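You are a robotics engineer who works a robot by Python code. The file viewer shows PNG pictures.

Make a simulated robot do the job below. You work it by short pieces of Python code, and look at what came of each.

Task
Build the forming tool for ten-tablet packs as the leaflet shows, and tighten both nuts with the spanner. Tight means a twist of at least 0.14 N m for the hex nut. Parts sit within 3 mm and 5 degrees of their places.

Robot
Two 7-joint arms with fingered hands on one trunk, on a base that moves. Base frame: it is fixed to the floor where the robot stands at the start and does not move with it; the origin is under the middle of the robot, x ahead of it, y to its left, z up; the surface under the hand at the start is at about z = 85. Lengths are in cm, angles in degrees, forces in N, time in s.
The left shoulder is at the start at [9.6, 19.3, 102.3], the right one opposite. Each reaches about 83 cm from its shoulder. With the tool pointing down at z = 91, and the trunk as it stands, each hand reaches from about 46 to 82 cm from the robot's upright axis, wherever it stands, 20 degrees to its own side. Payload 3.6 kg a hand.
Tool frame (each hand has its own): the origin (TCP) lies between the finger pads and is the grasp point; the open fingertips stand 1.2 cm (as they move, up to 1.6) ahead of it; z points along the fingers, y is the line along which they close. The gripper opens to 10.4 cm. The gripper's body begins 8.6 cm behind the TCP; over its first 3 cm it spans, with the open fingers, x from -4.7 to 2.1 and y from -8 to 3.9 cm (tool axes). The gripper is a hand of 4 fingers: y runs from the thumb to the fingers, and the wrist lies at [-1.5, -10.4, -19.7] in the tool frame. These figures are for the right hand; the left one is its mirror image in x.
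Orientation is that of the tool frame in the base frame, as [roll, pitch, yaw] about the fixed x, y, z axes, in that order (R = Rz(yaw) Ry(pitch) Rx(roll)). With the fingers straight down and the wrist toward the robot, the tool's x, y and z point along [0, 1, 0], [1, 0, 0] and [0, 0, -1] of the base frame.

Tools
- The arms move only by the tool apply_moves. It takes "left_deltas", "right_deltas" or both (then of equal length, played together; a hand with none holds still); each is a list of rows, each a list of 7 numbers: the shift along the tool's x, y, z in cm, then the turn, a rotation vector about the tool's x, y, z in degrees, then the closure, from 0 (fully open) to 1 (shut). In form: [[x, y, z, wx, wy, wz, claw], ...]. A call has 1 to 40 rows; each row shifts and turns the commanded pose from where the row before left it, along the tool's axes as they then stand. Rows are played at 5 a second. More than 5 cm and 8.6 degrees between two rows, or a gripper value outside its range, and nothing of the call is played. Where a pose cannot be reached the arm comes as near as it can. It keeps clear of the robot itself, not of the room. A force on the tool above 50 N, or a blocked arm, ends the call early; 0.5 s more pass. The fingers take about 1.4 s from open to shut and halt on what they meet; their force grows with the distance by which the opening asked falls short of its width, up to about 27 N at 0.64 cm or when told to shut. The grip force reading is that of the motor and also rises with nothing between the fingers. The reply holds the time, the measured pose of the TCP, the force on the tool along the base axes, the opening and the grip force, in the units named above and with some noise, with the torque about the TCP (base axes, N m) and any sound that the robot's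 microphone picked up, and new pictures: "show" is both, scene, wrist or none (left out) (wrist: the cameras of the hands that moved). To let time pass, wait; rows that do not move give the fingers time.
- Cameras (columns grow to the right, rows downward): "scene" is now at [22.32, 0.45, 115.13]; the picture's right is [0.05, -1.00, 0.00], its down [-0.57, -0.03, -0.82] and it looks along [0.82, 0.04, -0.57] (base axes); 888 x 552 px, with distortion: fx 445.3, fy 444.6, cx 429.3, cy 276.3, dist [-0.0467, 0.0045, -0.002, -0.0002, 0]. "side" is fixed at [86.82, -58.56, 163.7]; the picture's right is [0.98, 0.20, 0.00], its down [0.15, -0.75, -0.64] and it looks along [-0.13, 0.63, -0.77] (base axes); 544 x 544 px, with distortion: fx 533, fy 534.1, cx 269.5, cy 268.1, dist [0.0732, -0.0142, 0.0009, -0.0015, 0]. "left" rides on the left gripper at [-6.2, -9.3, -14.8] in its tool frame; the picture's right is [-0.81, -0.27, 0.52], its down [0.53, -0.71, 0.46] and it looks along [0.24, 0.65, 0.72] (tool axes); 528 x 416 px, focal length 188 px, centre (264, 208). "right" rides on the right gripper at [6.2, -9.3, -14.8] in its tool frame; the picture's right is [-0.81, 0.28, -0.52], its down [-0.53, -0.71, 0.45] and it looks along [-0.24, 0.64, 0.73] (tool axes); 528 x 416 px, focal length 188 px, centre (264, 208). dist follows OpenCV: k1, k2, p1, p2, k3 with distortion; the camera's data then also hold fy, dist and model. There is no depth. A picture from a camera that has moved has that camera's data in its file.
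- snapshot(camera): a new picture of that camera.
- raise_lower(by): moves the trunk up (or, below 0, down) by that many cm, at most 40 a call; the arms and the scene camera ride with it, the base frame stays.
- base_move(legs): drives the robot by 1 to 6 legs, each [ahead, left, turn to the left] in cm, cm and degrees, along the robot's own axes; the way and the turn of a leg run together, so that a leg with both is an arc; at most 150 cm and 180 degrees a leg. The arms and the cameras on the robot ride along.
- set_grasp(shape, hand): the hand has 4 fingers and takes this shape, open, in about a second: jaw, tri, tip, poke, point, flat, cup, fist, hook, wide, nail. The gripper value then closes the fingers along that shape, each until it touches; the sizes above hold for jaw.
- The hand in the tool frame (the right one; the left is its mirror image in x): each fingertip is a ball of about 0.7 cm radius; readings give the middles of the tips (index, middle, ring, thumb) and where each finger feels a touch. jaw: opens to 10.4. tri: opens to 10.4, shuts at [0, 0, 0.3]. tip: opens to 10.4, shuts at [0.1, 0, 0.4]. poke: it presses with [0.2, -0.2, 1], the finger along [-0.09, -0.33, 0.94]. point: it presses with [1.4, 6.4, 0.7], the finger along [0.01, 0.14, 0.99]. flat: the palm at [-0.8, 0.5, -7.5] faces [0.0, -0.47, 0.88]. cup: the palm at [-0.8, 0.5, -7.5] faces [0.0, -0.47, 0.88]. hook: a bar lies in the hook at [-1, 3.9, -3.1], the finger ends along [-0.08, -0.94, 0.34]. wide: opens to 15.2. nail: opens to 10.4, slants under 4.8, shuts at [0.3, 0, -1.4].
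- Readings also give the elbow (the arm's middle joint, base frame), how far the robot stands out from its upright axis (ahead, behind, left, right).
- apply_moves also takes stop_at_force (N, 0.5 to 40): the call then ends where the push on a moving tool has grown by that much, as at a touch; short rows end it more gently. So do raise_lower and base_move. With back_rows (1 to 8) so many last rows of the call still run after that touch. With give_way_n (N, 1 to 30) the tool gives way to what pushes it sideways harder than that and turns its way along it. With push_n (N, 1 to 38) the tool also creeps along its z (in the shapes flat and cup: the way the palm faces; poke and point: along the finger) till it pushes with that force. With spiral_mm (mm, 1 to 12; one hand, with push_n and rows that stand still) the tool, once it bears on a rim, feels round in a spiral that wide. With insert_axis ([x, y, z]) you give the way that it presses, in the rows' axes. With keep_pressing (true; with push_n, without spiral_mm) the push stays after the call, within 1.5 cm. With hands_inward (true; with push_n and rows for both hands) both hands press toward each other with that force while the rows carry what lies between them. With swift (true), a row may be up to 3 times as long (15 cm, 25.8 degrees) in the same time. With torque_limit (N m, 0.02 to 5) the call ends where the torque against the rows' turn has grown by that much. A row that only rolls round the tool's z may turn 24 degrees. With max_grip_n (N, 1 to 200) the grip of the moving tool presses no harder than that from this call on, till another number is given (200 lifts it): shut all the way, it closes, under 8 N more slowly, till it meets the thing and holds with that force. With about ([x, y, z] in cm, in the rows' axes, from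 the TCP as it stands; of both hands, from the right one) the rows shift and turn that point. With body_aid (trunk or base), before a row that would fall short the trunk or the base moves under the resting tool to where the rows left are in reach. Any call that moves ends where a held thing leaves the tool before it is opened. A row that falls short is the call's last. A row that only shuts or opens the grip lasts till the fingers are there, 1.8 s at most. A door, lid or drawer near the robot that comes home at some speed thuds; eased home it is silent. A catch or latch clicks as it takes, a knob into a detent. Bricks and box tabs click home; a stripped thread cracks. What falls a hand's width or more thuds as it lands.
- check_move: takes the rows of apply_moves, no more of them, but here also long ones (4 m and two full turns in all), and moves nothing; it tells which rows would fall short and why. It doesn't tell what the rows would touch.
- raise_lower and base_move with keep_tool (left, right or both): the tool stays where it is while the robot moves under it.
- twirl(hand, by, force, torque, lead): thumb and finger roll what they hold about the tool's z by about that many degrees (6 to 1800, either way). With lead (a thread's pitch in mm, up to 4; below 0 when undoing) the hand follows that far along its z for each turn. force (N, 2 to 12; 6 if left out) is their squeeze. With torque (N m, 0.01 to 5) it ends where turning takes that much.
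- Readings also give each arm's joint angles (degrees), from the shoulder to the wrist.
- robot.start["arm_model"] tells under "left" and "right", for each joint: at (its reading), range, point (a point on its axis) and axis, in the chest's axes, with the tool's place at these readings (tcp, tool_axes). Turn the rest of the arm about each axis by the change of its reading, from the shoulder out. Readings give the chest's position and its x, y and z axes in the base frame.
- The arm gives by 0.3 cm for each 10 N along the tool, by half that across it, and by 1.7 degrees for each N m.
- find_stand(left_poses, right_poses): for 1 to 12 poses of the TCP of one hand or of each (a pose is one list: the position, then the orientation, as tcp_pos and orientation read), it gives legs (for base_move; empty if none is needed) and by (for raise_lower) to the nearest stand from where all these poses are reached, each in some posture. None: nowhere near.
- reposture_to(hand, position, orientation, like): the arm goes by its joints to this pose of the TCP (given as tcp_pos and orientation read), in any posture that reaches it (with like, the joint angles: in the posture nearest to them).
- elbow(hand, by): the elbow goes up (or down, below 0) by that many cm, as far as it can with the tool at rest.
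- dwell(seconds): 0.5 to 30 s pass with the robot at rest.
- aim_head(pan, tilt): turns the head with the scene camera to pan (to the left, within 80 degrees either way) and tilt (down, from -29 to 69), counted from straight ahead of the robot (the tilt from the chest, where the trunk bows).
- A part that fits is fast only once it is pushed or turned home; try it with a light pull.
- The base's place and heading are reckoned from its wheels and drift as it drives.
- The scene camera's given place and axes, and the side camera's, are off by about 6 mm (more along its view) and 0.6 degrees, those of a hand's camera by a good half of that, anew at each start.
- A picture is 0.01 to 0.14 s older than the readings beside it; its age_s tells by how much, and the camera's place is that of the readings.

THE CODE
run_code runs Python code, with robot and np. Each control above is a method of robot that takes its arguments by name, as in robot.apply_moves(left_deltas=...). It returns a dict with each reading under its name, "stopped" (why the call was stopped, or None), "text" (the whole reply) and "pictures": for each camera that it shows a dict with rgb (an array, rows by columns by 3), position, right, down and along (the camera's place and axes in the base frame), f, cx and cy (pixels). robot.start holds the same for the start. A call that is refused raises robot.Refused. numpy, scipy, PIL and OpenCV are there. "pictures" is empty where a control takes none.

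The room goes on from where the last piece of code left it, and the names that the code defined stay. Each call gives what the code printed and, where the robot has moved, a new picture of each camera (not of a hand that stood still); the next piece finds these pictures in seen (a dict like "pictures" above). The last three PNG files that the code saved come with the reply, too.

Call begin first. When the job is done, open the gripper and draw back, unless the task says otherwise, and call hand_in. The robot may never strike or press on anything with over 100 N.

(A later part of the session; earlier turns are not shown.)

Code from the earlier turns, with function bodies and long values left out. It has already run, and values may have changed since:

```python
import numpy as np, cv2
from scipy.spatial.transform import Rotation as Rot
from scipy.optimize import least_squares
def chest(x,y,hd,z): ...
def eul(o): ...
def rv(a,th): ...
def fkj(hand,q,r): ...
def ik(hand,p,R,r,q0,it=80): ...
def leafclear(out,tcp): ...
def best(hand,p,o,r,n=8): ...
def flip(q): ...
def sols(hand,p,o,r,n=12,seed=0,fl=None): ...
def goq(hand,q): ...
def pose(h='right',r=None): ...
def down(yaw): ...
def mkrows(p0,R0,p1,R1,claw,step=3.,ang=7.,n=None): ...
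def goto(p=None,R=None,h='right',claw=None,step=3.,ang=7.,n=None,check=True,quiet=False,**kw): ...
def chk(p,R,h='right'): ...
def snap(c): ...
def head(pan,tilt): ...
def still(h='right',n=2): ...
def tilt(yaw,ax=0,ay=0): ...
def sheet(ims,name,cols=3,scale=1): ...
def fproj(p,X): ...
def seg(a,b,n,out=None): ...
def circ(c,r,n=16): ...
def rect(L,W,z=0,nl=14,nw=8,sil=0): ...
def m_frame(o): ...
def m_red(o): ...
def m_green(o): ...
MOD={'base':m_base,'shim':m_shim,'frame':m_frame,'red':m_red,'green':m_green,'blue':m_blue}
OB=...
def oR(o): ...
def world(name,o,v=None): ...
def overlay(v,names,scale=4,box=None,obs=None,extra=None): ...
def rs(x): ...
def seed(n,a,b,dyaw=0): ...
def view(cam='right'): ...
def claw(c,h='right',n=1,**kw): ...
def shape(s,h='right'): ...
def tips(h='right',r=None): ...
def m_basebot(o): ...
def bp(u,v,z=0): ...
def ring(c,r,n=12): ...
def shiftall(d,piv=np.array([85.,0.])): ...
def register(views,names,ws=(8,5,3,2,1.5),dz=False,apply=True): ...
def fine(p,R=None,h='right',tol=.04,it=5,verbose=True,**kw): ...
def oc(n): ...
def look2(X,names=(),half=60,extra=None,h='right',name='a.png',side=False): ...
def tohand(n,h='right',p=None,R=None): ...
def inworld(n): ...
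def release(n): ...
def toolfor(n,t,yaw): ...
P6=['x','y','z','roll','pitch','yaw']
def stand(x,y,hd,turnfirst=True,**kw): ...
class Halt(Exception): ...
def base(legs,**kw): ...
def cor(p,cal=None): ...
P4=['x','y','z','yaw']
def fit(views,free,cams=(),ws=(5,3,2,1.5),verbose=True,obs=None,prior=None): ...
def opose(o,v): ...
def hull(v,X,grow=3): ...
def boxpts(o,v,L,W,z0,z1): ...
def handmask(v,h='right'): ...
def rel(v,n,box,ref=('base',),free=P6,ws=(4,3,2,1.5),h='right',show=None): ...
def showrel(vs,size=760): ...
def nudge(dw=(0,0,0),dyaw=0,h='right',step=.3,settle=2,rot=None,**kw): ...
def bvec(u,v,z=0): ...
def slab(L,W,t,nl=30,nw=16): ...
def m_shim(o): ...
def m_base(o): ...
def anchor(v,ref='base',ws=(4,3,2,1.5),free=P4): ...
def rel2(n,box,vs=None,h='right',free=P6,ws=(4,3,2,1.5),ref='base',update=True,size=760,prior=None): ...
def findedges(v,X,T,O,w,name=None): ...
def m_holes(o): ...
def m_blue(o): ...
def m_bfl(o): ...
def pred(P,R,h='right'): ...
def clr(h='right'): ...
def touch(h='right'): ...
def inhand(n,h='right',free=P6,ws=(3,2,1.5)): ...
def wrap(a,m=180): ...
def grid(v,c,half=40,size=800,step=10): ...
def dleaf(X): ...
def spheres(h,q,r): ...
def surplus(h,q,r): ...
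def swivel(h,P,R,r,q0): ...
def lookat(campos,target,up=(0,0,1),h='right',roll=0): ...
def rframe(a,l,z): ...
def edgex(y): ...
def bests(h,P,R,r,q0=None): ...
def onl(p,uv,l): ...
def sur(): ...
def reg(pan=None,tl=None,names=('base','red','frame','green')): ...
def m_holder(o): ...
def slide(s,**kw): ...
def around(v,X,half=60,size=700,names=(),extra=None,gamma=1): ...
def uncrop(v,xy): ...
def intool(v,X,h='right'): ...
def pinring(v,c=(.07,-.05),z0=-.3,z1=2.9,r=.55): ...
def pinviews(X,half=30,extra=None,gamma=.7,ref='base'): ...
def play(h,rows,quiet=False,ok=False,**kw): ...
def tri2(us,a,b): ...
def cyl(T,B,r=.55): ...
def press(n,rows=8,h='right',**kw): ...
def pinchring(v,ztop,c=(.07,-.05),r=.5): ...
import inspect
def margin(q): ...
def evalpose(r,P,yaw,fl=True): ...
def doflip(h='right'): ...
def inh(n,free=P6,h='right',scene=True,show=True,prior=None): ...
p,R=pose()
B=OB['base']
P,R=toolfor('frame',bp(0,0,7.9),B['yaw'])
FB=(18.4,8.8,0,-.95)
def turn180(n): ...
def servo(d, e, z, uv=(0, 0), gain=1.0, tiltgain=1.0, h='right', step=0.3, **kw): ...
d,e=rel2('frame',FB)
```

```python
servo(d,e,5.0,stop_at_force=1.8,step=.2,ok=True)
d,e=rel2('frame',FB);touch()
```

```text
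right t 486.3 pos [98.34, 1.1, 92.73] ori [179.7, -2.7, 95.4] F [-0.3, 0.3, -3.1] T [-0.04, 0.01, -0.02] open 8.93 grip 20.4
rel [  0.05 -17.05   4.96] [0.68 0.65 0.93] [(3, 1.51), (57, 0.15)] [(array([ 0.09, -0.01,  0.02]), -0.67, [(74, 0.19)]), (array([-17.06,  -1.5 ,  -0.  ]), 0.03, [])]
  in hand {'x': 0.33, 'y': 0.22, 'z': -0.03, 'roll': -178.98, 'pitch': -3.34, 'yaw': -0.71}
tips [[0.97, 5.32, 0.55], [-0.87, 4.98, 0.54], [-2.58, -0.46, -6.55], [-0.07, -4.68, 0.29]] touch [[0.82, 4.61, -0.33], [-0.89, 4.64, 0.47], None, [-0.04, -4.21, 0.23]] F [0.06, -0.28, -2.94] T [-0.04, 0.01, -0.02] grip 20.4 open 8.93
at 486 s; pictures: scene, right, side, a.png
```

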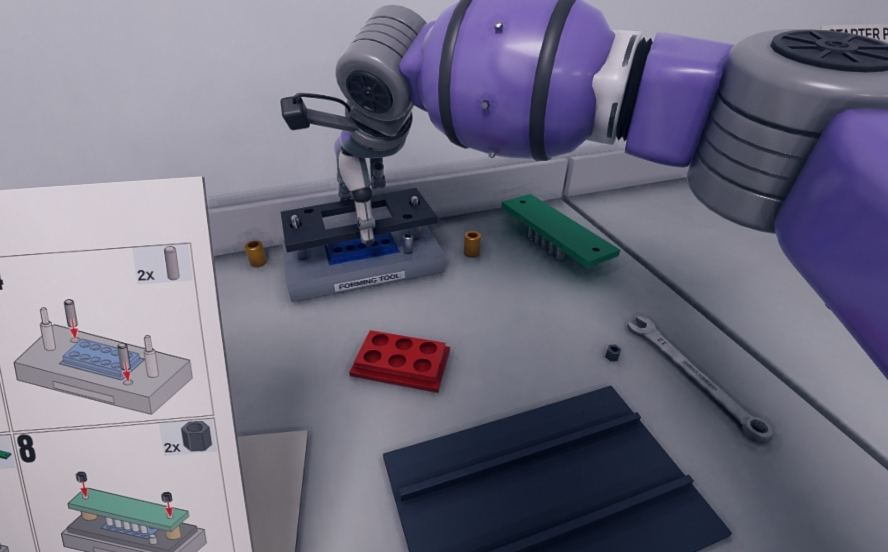

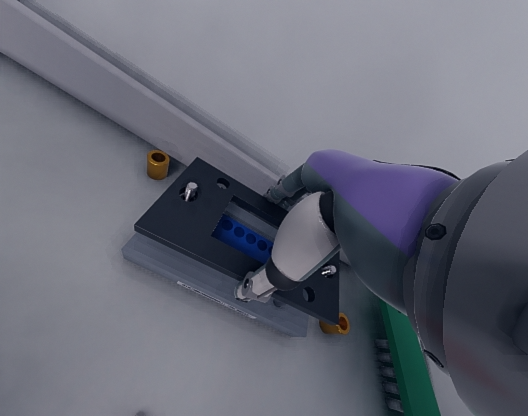

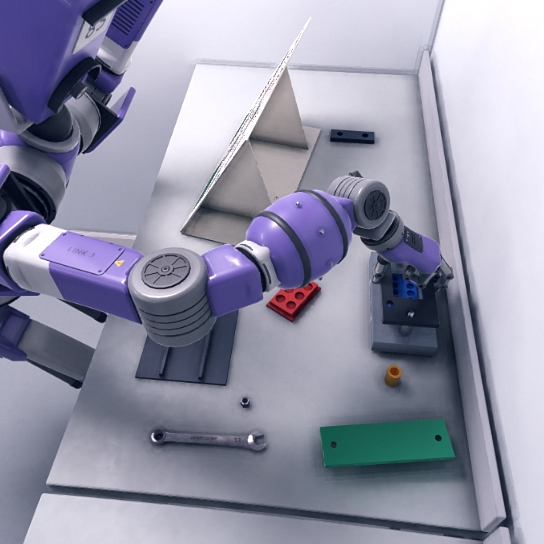

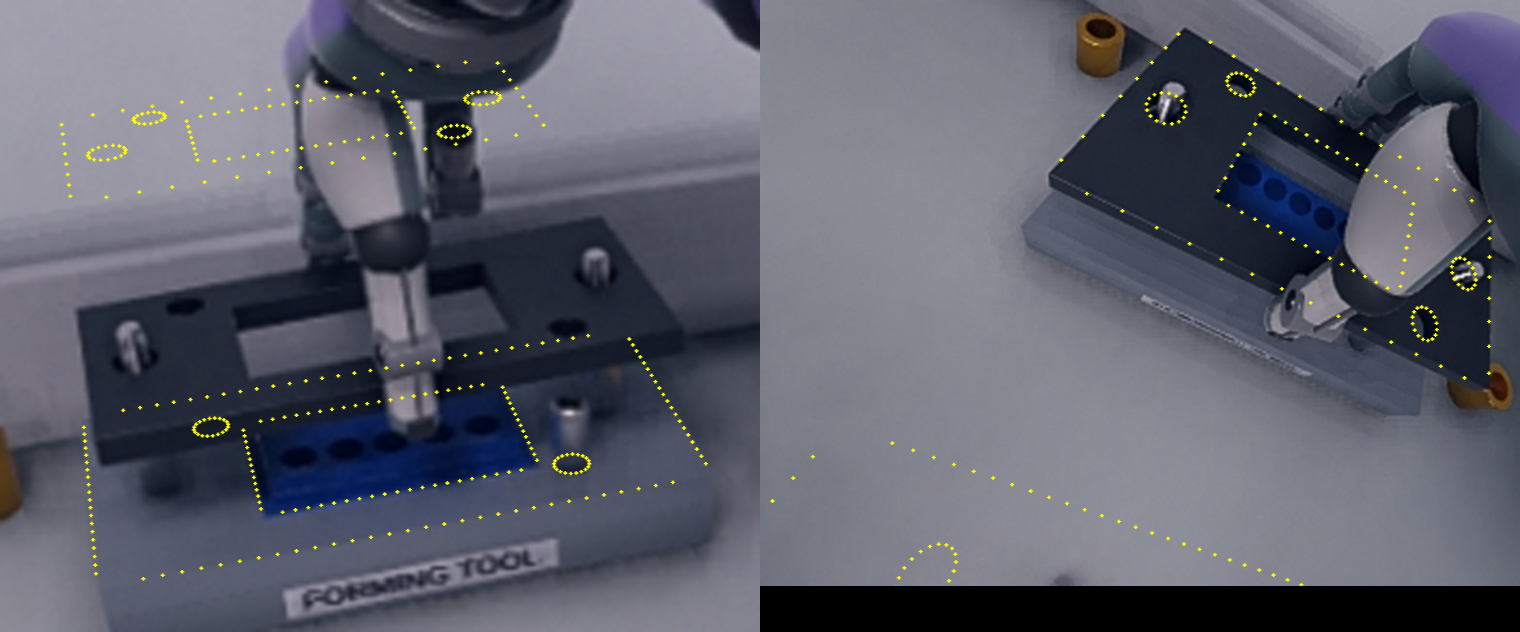

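```python
def anchor(v,ref='base',ws=(4,3,2,1.5),free=P4):
    ob={ref:dict(OB[ref])}
    q=fit([v],{ref:free},ws=ws,obs=ob,verbose=False,prior=dict(x=.7,y=.7,yaw=.3,z=6 if v['cam']=='scene' else 3))
    t1,R1=opose(ob[ref],v);t0,R0=opose(OB[ref],v);dR=R0@R1.T
    u={k:x for k,x in v.items() if k!='R0'}
    u['position']=t0+dR@(np.array(v['position'])-t1)
    for k in ('right','down','along'): u[k]=dR@np.array(v[k])
    u['tool']=dict(v['tool'])
    if v['cam'] in ('left','right'):
        p,R=v['tool'][v['cam']];u['tool'][v['cam']]=(t0+dR@(p-t1),dR@R)
    u['moved']=(t1-t0,round(ob[ref]['yaw']-OB[ref]['yaw'],2),q);return u
d,e=rel2('frame',FB)
r=nudge([0,0,-1.3],step=.12,stop_at_force=2,ok=True)
d,e=rel2('frame',FB);touch()
```

```text
rel [0.03 0.06 4.97] [0.64 1.22 1.  ] [(105, 0.23), (66, 0.17)] [(array([ 0.09, -0.01,  0.02]), -0.74, [(67, 0.19)]), (array([-0.01,  0.09, -0.02]), -0.09, [(4, 0.03)])]
  in hand {'x': 0.35, 'y': 0.24, 'z': -0.02, 'roll': -179.02, 'pitch': -3.91, 'yaw': -0.67}
right t 489.2 pos [98.34, 1.11, 91.32] ori [179.7, -2.7, 95.4] F [0.7, -0.4, -2.4] T [-0.01, -0.01, -0.03] open 8.94 grip 19.8
rel [-0.01 -0.15  3.56] [3.29 0.57 0.3 ] [(97, 0.28), (66, 0.25)] [(array([ 0.04, -0.01,  0.05]), -0.69, [(52, 0.15)]), (array([ 0.01, -0.07, -0.03]), 0.03, [(2, 0.03)])]
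  in hand {'x': 0.14, 'y': 0.45, 'z': -0.02, 'roll': -176.41, 'pitch': -3.27, 'yaw': -0.08}
tips [[0.97, 5.32, 0.55], [-0.87, 4.98, 0.54], [-2.58, -0.46, -6.55], [0.03, -4.7, 0.35]] touch [[0.84, 4.69, -0.19], [-0.88, 4.63, 0.5], None, [-0.04, -4.27, 0.17]] F [-0.02, 0.24, -3.44] T [-0.01, -0.01, -0.03] grip 19.8 open 8.94
at 489 s; pictures: scene, right, side, a.png
```

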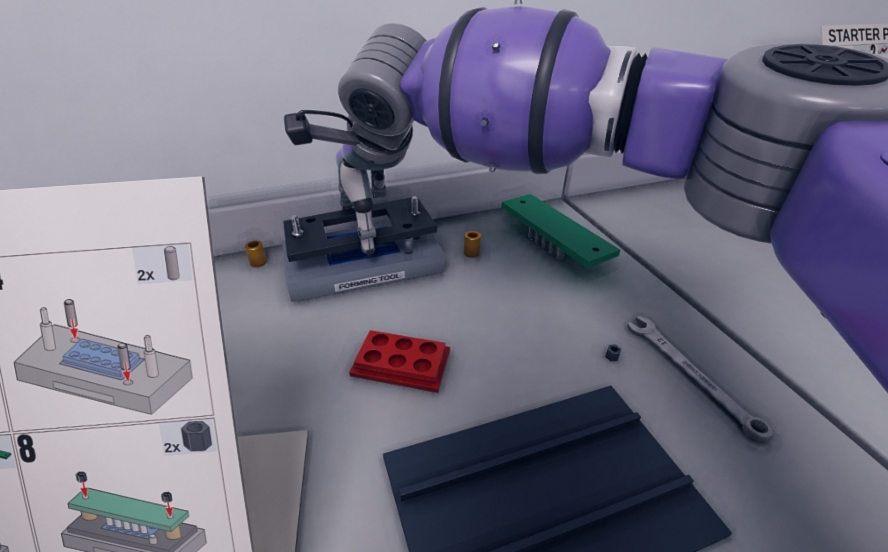

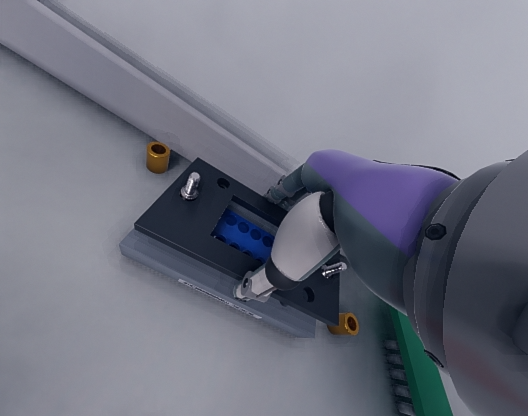

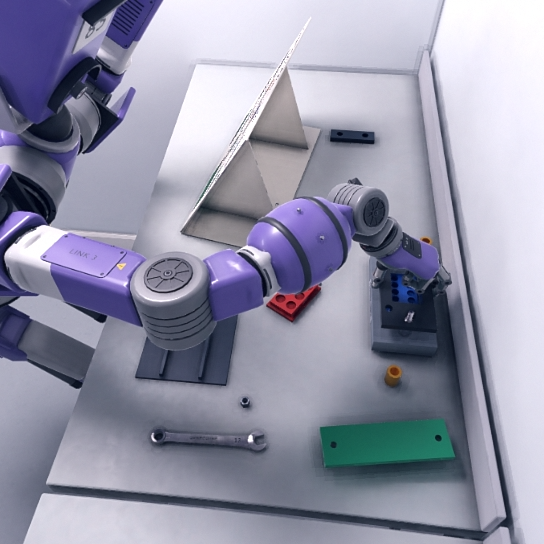

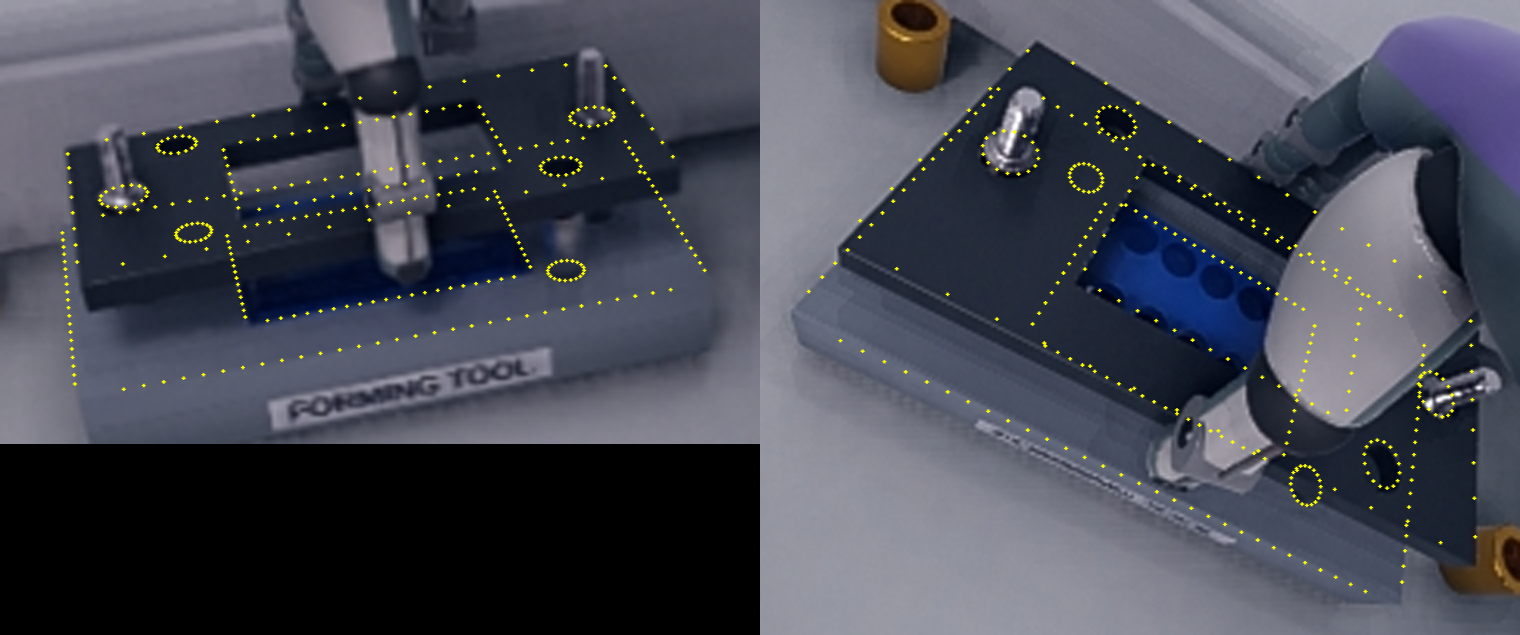

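```python
servo([0,0,d[2]],[e[0]*.5,e[1]*.5,0],d[2]-1.95,stop_at_force=2.5,step=.12,ok=True)
d,e=rel2('frame',FB);touch()
```

```text
STOPPED: stopped in row 11 (right hand): the force on the tool changed by as much as was asked; the commanded pose now lies on the row's line, as far along as the tool got
right t 491.9 pos [98.3, 1.07, 90.28] ori [179.3, -2.6, 95.3] F [-0.3, 1.3, -3.4] T [0.0, 0.02, 0.01] open 8.98 grip 19.4
rel [-0.05 -0.08  2.55] [0.65 1.47 0.15] [(104, 0.25), (60, 0.3)] [(array([-0.02,  0.01,  0.05]), -0.32, [(41, 0.12)]), (array([ 0.02, -0.21,  0.03]), 0.09, [(2, 0.02)])]
  in hand {'x': 0.0, 'y': 0.42, 'z': -0.12, 'roll': -178.64, 'pitch': -4.07, 'yaw': -0.12}
tips [[0.97, 5.32, 0.55], [-0.85, 5.04, 0.48], [-2.58, -0.46, -6.55], [0.04, -4.58, 0.4]] touch [[0.93, 4.58, -0.2], [-0.91, 4.65, 0.46], None, [0.04, -4.14, 0.22]] F None T [0.0, 0.02, 0.01] grip 19.4 open 8.98
at 492 s; pictures: scene, right, side, a.png
```

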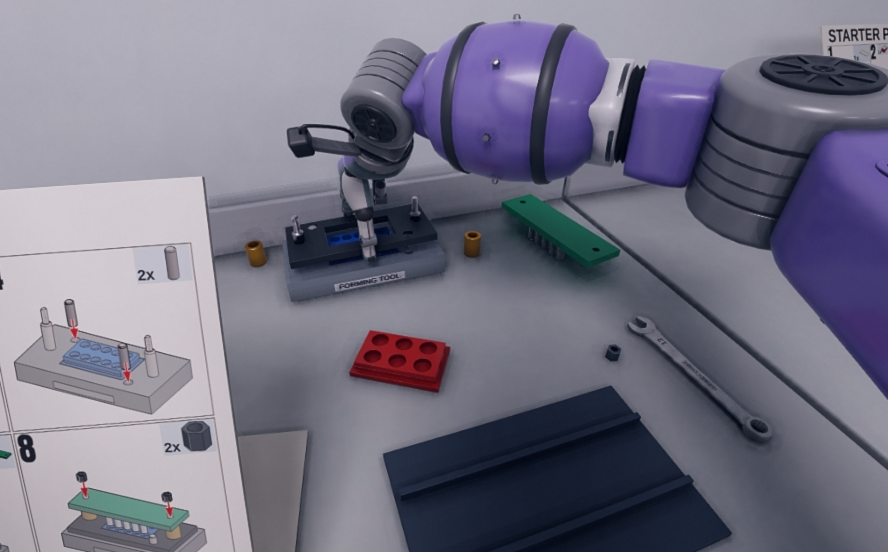

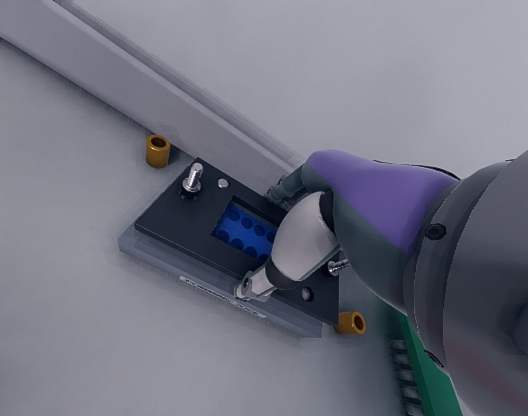

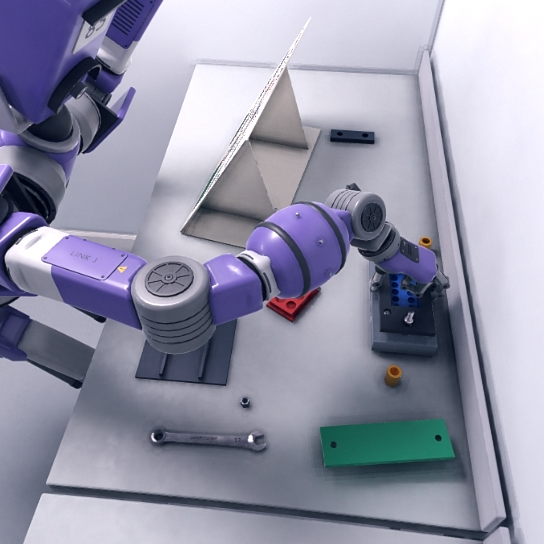

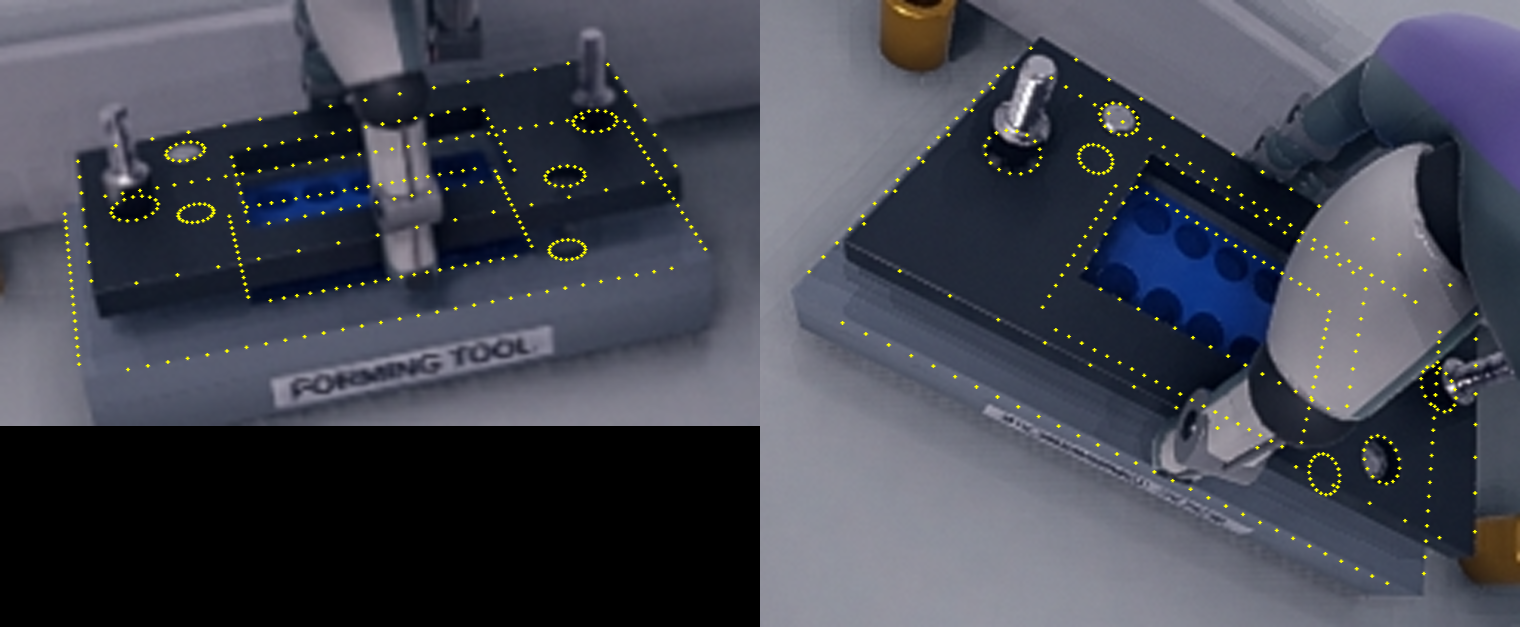

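```python
servo([0,0,d[2]],[0,e[1]*.8,0],d[2]-.95,uv=(.04,0),stop_at_force=4,step=.12,ok=True)
d,e=rel2('frame',FB);touch()
```

```text
right t 494.1 pos [98.34, 1.2, 89.45] ori [178.9, -4.0, 95.3] F [0.0, 1.3, -2.3] T [-0.03, 0.01, 0.03] open 8.98 grip 20.0
rel [-0.05 -0.13  1.94] [ 0.92 -0.47  1.19] [(74, 0.57), (49, 0.31)] [(array([ 0.  , -0.01, -0.  ]), -0.34, [(14, 0.08)]), (array([ 0.01, -0.07, -0.3 ]), -0.02, [(3, 0.05)])]
  in hand {'x': 0.0, 'y': 0.42, 'z': 0.0, 'roll': -177.9, 'pitch': -3.51, 'yaw': -1.07}
tips [[0.97, 5.32, 0.55], [-0.85, 5.04, 0.48], [-2.58, -0.46, -6.55], [0.04, -4.58, 0.4]] touch [[0.93, 4.56, -0.22], [-0.86, 4.63, 0.52], None, [-0.05, -4.21, 0.21]] F [-0.3, -0.3, -2.98] T [-0.03, 0.01, 0.03] grip 20.0 open 8.98
at 494 s; pictures: scene, right, side, a.png
```

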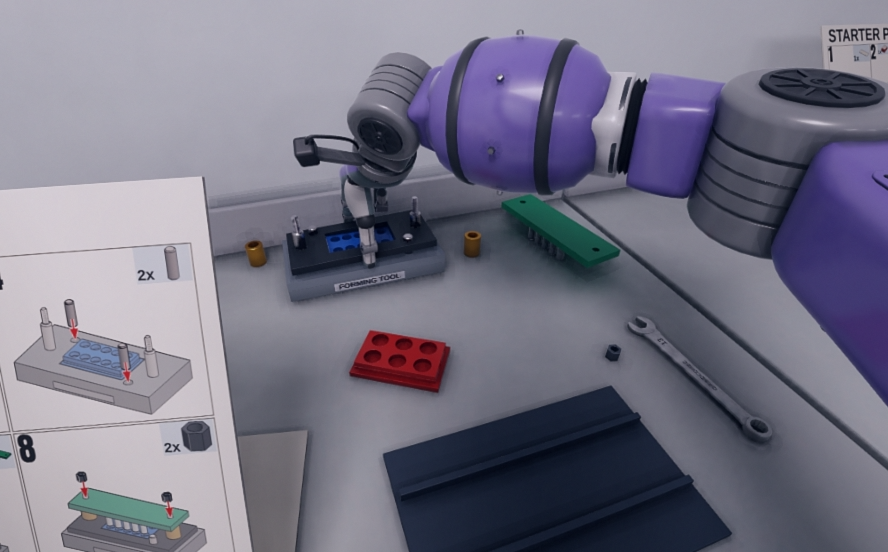

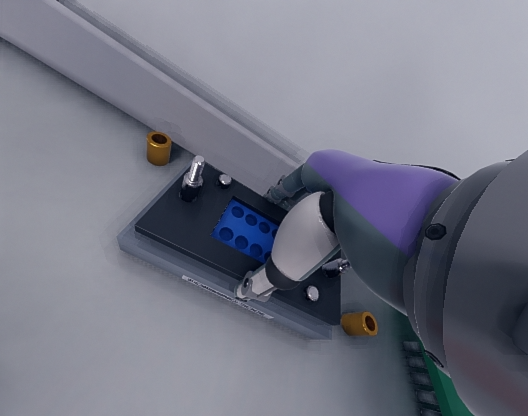

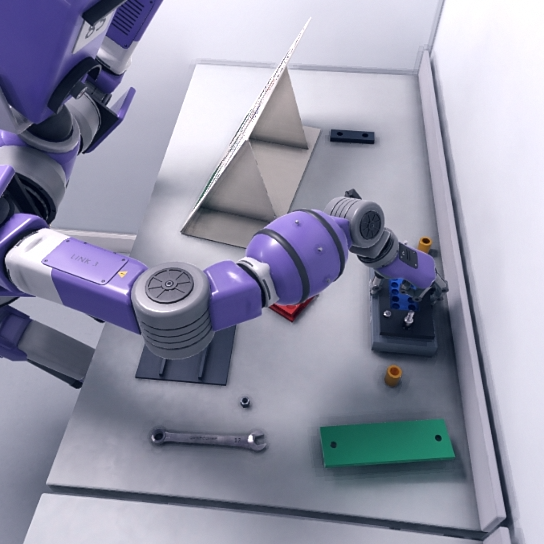

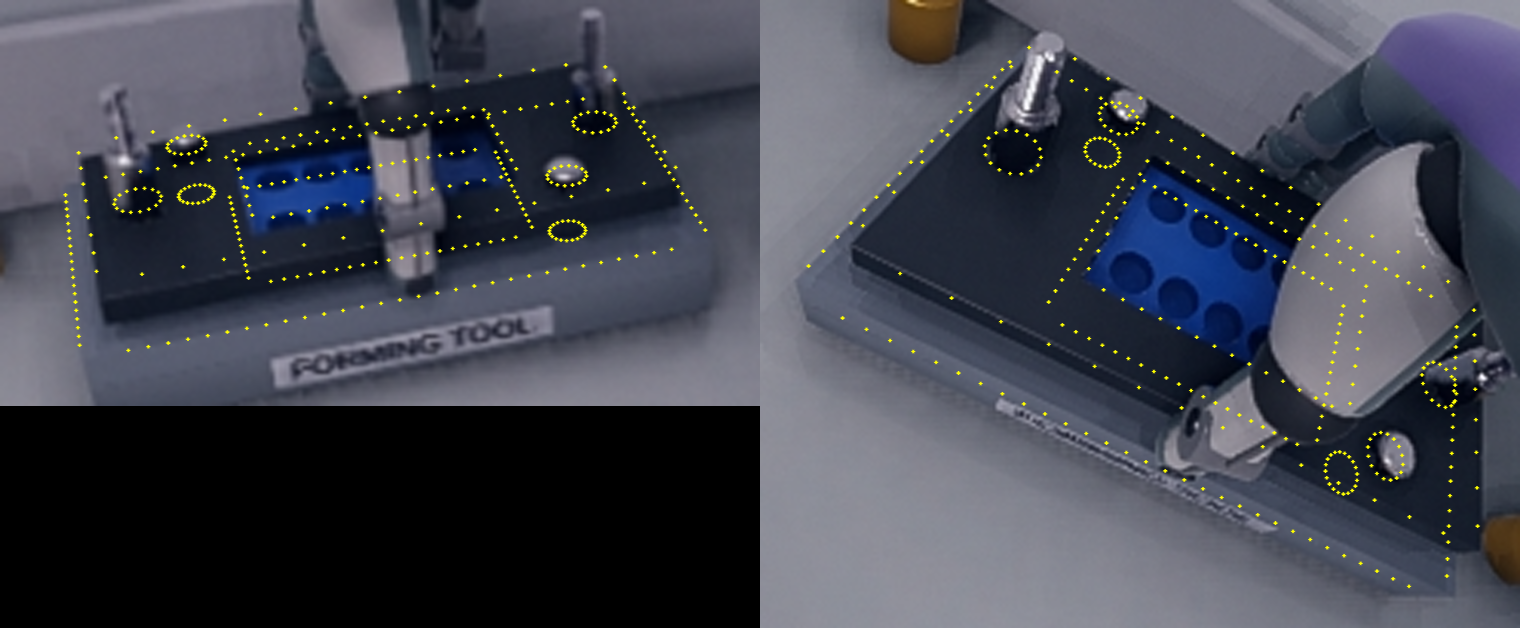

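```python
nudge([0,0,-.5],step=.1,stop_at_force=3,ok=True)
nudge([0,0,.08],step=.1)
claw(1,n=3,max_grip_n=3);touch()
claw(.03,n=3);touch()
nudge([0,0,4],step=.8,stop_at_force=4)
release('frame');OB['frame'].update(x=B['x'],y=B['y'],z=B['z']+.9,yaw=B['yaw'])
goto([92,-6,100],down(110),step=2.5)
vs=[view('scene'),view()]
for v in vs: v['mask']=handmask(v)
sheet([around(v,bp(0,0,1),100,760,names=['frame'],gamma=.7) for v in vs],'a.png',2)
```

```text
STOPPED: stopped in row 3 (right hand): the force on the tool changed by as much as was asked; the commanded pose now lies on the row's line, as far along as the tool got
right t 495.3 pos [98.32, 1.22, 89.43] ori [178.9, -3.9, 95.4] F [-0.5, 0.8, -1.8] T [0.0, -0.07, 0.0] open 8.98 grip 20.4
right t 496.1 pos [98.33, 1.12, 89.42] ori [178.9, -3.9, 95.4] F [-0.1, -0.7, -2.0] T [-0.02, 0.0, 0.0] open 8.98 grip 19.9
right t 497.2 pos [98.36, 1.12, 89.45] ori [178.9, -3.9, 95.3] F [0.7, 1.2, -2.2] T [0.03, -0.02, -0.07] open 8.94 grip 3.7
tips [[0.84, 5.26, 0.56], [-0.78, 5.13, 0.38], [-2.52, -0.49, -6.52], [-0.04, -4.96, 0.28]] touch [[0.72, 4.62, -0.04], [-0.82, 4.5, 0.38], None, [0.02, -4.3, 0.23]] F [-0.06, 0.15, -2.86] T [0.03, -0.02, -0.07] grip 3.7 open 8.94
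right t 502.8 pos [98.3, 1.14, 89.42] ori [178.9, -3.9, 95.4] F [-1.0, -0.7, 0.5] T [0.02, 0.02, 0.01] open 9.57 grip 0.0
tips [[0.97, 5.72, 0.29], [-0.77, 5.71, 0.5], [-2.46, -0.76, -5.44], [0.03, -5.79, 0.18]] touch None F [0.0, -0.1, -0.08] T [0.02, 0.02, 0.01] grip 0.0 open 9.57
right t 505.0 pos [98.35, 1.07, 93.32] ori [178.8, -3.9, 95.3] F [1.1, -0.1, -0.2] T [0.03, -0.03, -0.01] open 9.57 grip 0.1
right t 506.5 pos [91.97, -5.97, 100.02] ori [179.7, -0.1, 109.7] F [0.3, -0.4, -0.4] T [0.0, -0.02, -0.02] open 9.57 grip 0.1
at 506 s; pictures: scene, right, side, a.png
```

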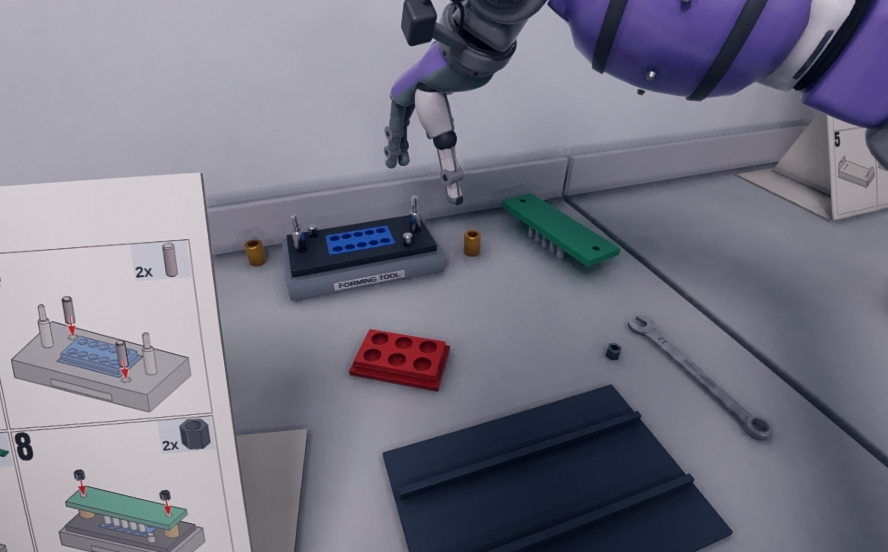

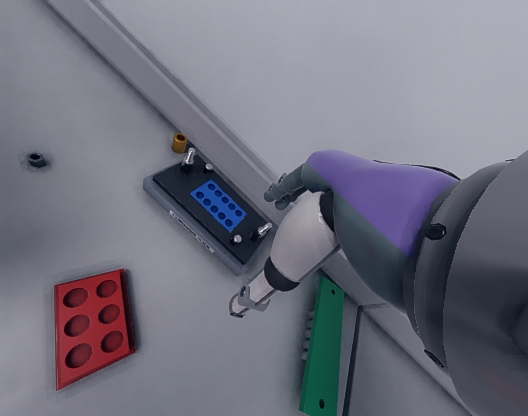

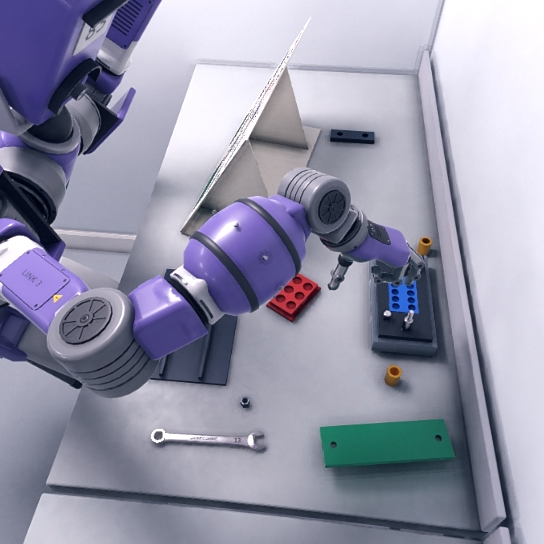

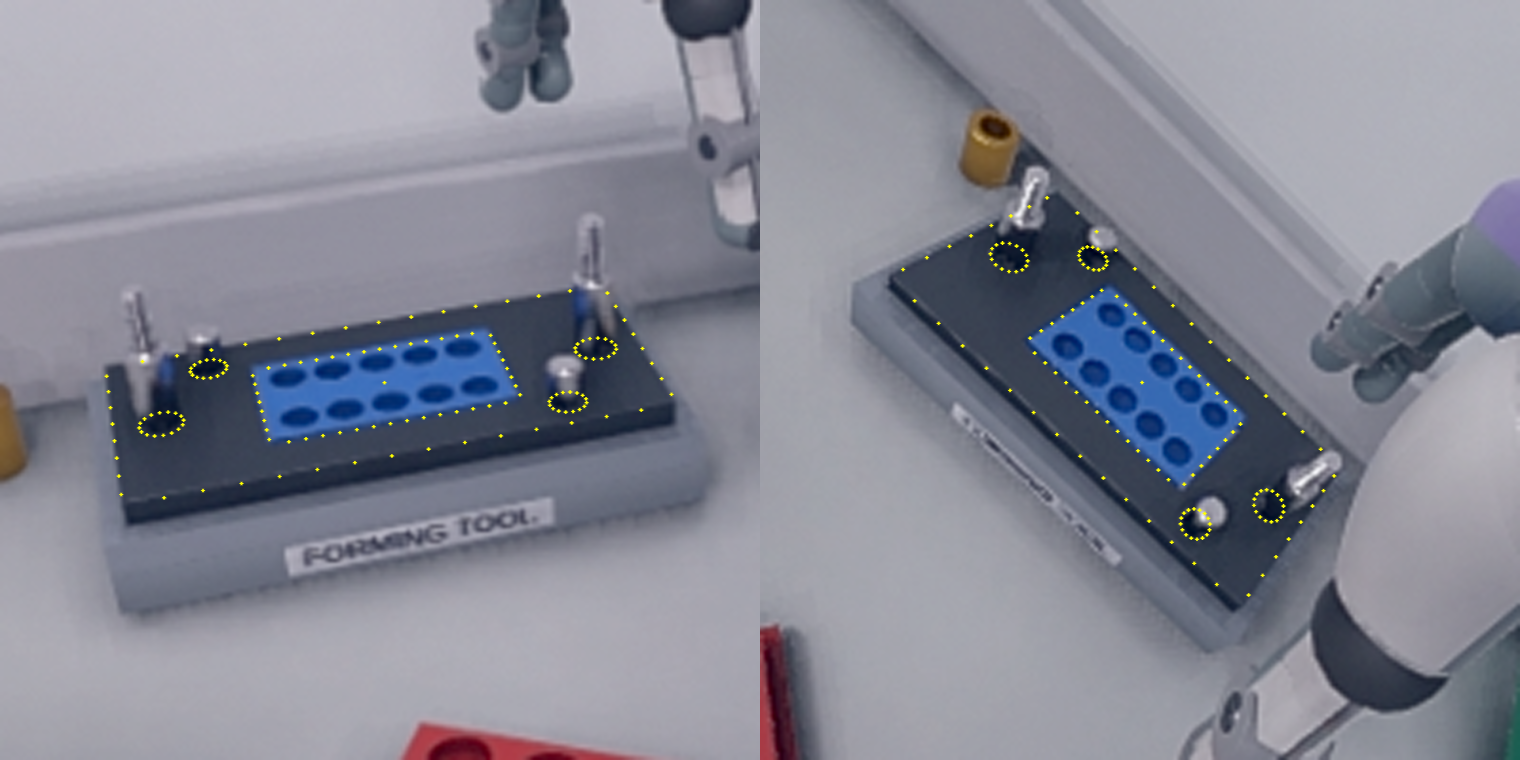

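```python
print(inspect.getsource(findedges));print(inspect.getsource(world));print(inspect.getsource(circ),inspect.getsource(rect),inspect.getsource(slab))
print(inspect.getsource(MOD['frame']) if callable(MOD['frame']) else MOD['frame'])
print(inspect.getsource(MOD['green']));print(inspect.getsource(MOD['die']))
ob={'frame':dict(OB['frame'],roll=0,pitch=0),'die':dict(OB['die'])}
fit(vs,{'frame':P6,'die':P4},obs=ob,ws=(3,2,1.5));print(OB['base'],OB['die'])
```

```text
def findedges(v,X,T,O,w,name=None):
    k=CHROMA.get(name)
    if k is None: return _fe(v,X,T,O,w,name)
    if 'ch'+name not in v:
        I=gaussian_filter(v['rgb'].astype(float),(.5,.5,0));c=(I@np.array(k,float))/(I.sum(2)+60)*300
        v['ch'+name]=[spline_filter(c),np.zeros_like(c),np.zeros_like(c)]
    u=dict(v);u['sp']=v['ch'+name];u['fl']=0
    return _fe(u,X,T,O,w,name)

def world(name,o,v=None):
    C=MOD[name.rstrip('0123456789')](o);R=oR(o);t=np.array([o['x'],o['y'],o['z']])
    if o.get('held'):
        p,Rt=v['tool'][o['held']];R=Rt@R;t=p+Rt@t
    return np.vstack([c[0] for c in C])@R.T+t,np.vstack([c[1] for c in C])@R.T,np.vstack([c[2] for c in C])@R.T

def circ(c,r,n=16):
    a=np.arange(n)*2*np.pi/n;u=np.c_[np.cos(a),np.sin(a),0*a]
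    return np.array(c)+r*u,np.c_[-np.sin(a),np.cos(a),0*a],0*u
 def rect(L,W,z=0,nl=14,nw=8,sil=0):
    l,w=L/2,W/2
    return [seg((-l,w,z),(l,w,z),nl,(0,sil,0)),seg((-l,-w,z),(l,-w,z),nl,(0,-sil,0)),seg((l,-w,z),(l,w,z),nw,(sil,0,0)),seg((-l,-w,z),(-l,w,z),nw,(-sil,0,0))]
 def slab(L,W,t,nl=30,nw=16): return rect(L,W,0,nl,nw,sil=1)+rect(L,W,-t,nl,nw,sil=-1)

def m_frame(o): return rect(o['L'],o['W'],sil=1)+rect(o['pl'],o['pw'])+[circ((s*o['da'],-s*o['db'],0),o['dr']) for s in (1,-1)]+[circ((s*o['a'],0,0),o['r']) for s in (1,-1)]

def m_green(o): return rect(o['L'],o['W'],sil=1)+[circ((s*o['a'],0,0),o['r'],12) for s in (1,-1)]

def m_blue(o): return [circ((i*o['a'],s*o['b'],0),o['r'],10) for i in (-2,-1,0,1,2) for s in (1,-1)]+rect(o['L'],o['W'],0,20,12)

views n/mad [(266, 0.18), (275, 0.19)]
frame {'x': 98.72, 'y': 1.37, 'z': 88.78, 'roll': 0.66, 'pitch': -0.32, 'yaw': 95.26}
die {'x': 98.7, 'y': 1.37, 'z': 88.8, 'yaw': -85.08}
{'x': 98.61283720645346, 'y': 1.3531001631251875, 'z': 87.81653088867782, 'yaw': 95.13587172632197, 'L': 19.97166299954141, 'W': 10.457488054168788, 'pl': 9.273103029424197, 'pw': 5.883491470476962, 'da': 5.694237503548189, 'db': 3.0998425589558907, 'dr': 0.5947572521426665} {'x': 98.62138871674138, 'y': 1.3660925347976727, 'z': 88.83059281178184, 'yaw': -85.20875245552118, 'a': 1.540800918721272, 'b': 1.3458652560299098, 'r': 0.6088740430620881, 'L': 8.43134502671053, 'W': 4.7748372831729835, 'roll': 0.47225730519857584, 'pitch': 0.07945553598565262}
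at 506 s; pictures: none, as the robot has not moved
```

```python
import cv2
for k in ('x','y'): OB['frame'][k]=OB['base'][k]
OB['frame'].update(z=OB['base']['z']+1.0,roll=0,pitch=0)
def brass(v,X,half=22,up=6):
    c=fproj(cor(v),np.atleast_2d(X))[0];H,W=v['rgb'].shape[:2]
    x0=int(np.clip(c[0]-half,0,W-2*half));y0=int(np.clip(c[1]-half,0,H-2*half))
    I=v['rgb'][y0:y0+2*half,x0:x0+2*half].astype(np.float32)
    I=cv2.resize(I,None,fx=up,fy=up,interpolation=cv2.INTER_CUBIC)
    ch=(I[...,0]-I[...,2])/(I.sum(2)+30)
    bg=np.percentile(ch,25);fg=np.percentile(ch[ch>(bg+ch.max())/2],50)
    m=(ch>bg+(fg-bg)*.36).astype(np.uint8)
    cs=cv2.findContours(m,cv2.RETR_EXTERNAL,cv2.CHAIN_APPROX_NONE)[0]
    P=max(cs,key=cv2.contourArea)[:,0,:].astype(float)
    return (P[::3]+.5)/up-.5+[x0,y0]
def polydist(poly,P):
    A=poly;Bq=np.roll(poly,-1,0);t=Bq-A;L=np.linalg.norm(t,axis=1);k=L>1e-6;A=A[k];t=t[k]/L[k,None]
    n=np.c_[t[:,1],-t[:,0]];s=np.sign(((A-poly.mean(0))*n).sum(1));n*=s[:,None]
    return ((P[:,None,:]-A[None])*n[None]).sum(2).max(1)
from scipy.spatial import ConvexHull
def cylpts(x,n=32):
    a=np.arange(n)*2*np.pi/n;u=np.c_[np.cos(a),np.sin(a),0*a]*x[3];R=eul([x[5],x[6],0])
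    return np.vstack([u+[0,0,-x[4]/2],u+[0,0,x[4]/2]])@R.T+[x[0],x[1],x[2]+x[4]/2]
def fitcyl(vs,x0,free=(0,1,2,3,4),half=None,show=True):
    x=np.array(list(x0)+[0,0][:7-len(x0)],float);free=list(free)
    Ps=[brass(v,x[:3]+[0,0,x[4]/2],half or (26 if v['cam']=='scene' else 34)) for v in vs]
    def res(y):
        x[free]=y;out=[]
        for v,P in zip(vs,Ps):
            Q=fproj(cor(v),cylpts(x));out.append(polydist(Q[ConvexHull(Q).vertices],P))
        return np.concatenate(out)
    S=least_squares(res,x[free],loss='soft_l1',f_scale=1.);S=least_squares(res,S.x,loss='cauchy',f_scale=.3);res(S.x)
    print('cyl',x,'mad',round(float(np.median(abs(S.fun))),2))
    ims=[around(v,x[:3]+[0,0,x[4]/2],26 if v['cam']=='scene' else 34,500,extra=cylpts(x),gamma=.8) for v in vs]
    return x,ims
SL=[]
x1,i1=fitcyl(vs[:1]+[view('side')],[97.7,-14.7,85,1.05,2.7])
x2,i2=fitcyl(vs+[view('side')],[102,14.6,85,1.05,2.7])
sheet(i2+i1,'a.png',3)
```

```text
cyl [ 98.16 -13.96  84.82   1.08   2.93   0.     0.  ] mad 0.18
cyl [102.67  15.56  84.98   1.1    2.83   0.     0.  ] mad 0.21
at 506 s; pictures: a.png
```

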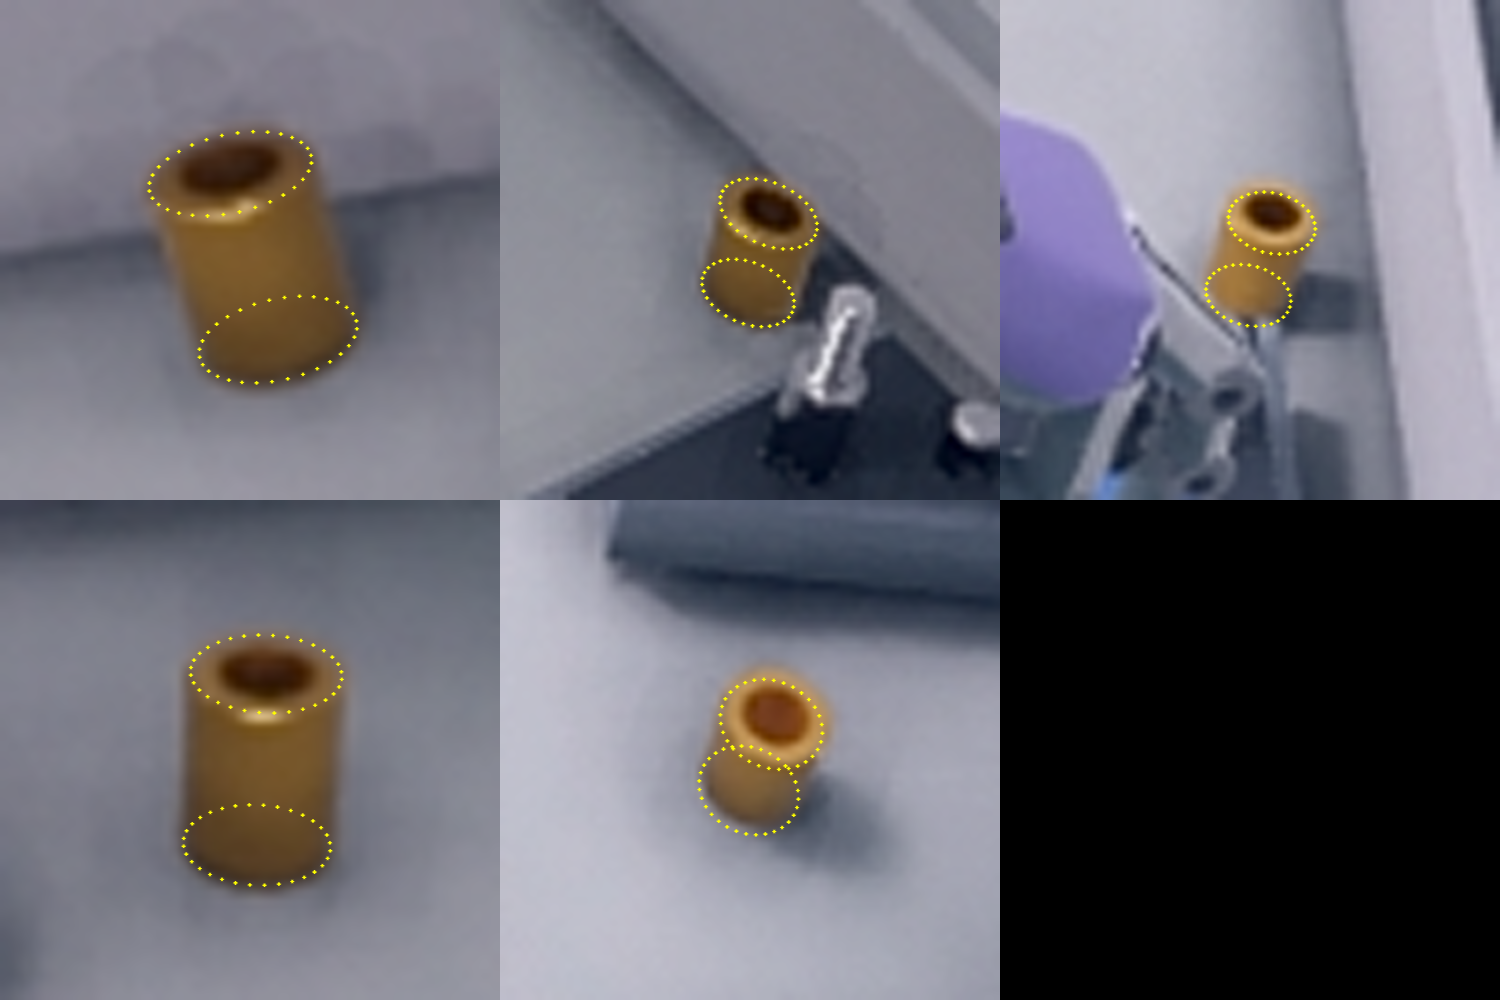

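```python
S1=np.array([98.1,-13.95,85.0]);S2=np.array([102.67,15.56,85.0])
pred(S1+[0,0,2.2],120);pred(bp(-7.6,0,3.2),120);pred(bp(-7.6,0,9),120)
goto(S1+[0,0,9],120,step=2.5,claw=.62)
fine(S1+[0,0,5.5],120,it=3);touch();sur()
vs=[view('scene'),view()]
x,ims=fitcyl(vs,[98.1,-13.95,85,1.08,2.8])
xa,_=fitcyl(vs[1:],[98.1,-13.95,85,1.08,2.8],free=(0,1,3))
sheet(ims,'a.png',2)
```

```text
pred [ 98.1 -14.   87.2] 0 [124.  45. -90.  70.  90. -52.  -0.] elbow [ 63. -32. 107.] [35.  35.7 36.2 37.5]
pred [99.3 -6.2 91. ] 0 [128.  35. -90.  65.  87. -57.   7.] elbow [ 66. -27. 109.] [33.4 29.8 30.6 32.1]
pred [99.3 -6.2 96.8] 0 [133.  33. -88.  63.  90. -63.   5.] elbow [ 66. -27. 112.] [33.4 29.7 30.9 31.5]
right t 507.9 pos [98.08, -13.73, 94.03] ori [-179.7, -0.3, 120.1] F [-0.1, 0.7, 0.4] T [0.02, 0.0, -0.01] open 4.12 grip 2.7
right t 510.5 pos [98.35, -14.04, 90.47] ori [-179.7, 0.5, 119.5] F [-0.8, 0.8, 0.1] T [0.04, 0.01, 0.02] open 3.95 grip 0.0
tips [[0.84, 2.71, 0.33], [-0.88, 2.68, 0.36], [-2.5, -0.72, -5.56], [0.05, -2.78, 0.35]] touch None F [0.43, 0.26, 0.24] T [0.04, 0.01, 0.02] grip 0.0 open 3.95
q [124.8, 44.5, -86.8, 68.7, 88.8, -57.1, -0.1] elbow [63.27, -32.21, 108.47] surplus [25.79 86.21  7.92  9.73] chest [33.89, 4.52, 108.89]
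cyl [ 97.94 -13.94  84.94   1.07   2.93   0.     0.  ] mad 0.14
cyl [ 97.95 -13.96  85.     1.09   2.8    0.     0.  ] mad 0.23
at 511 s; pictures: scene, right, side, a.png
```

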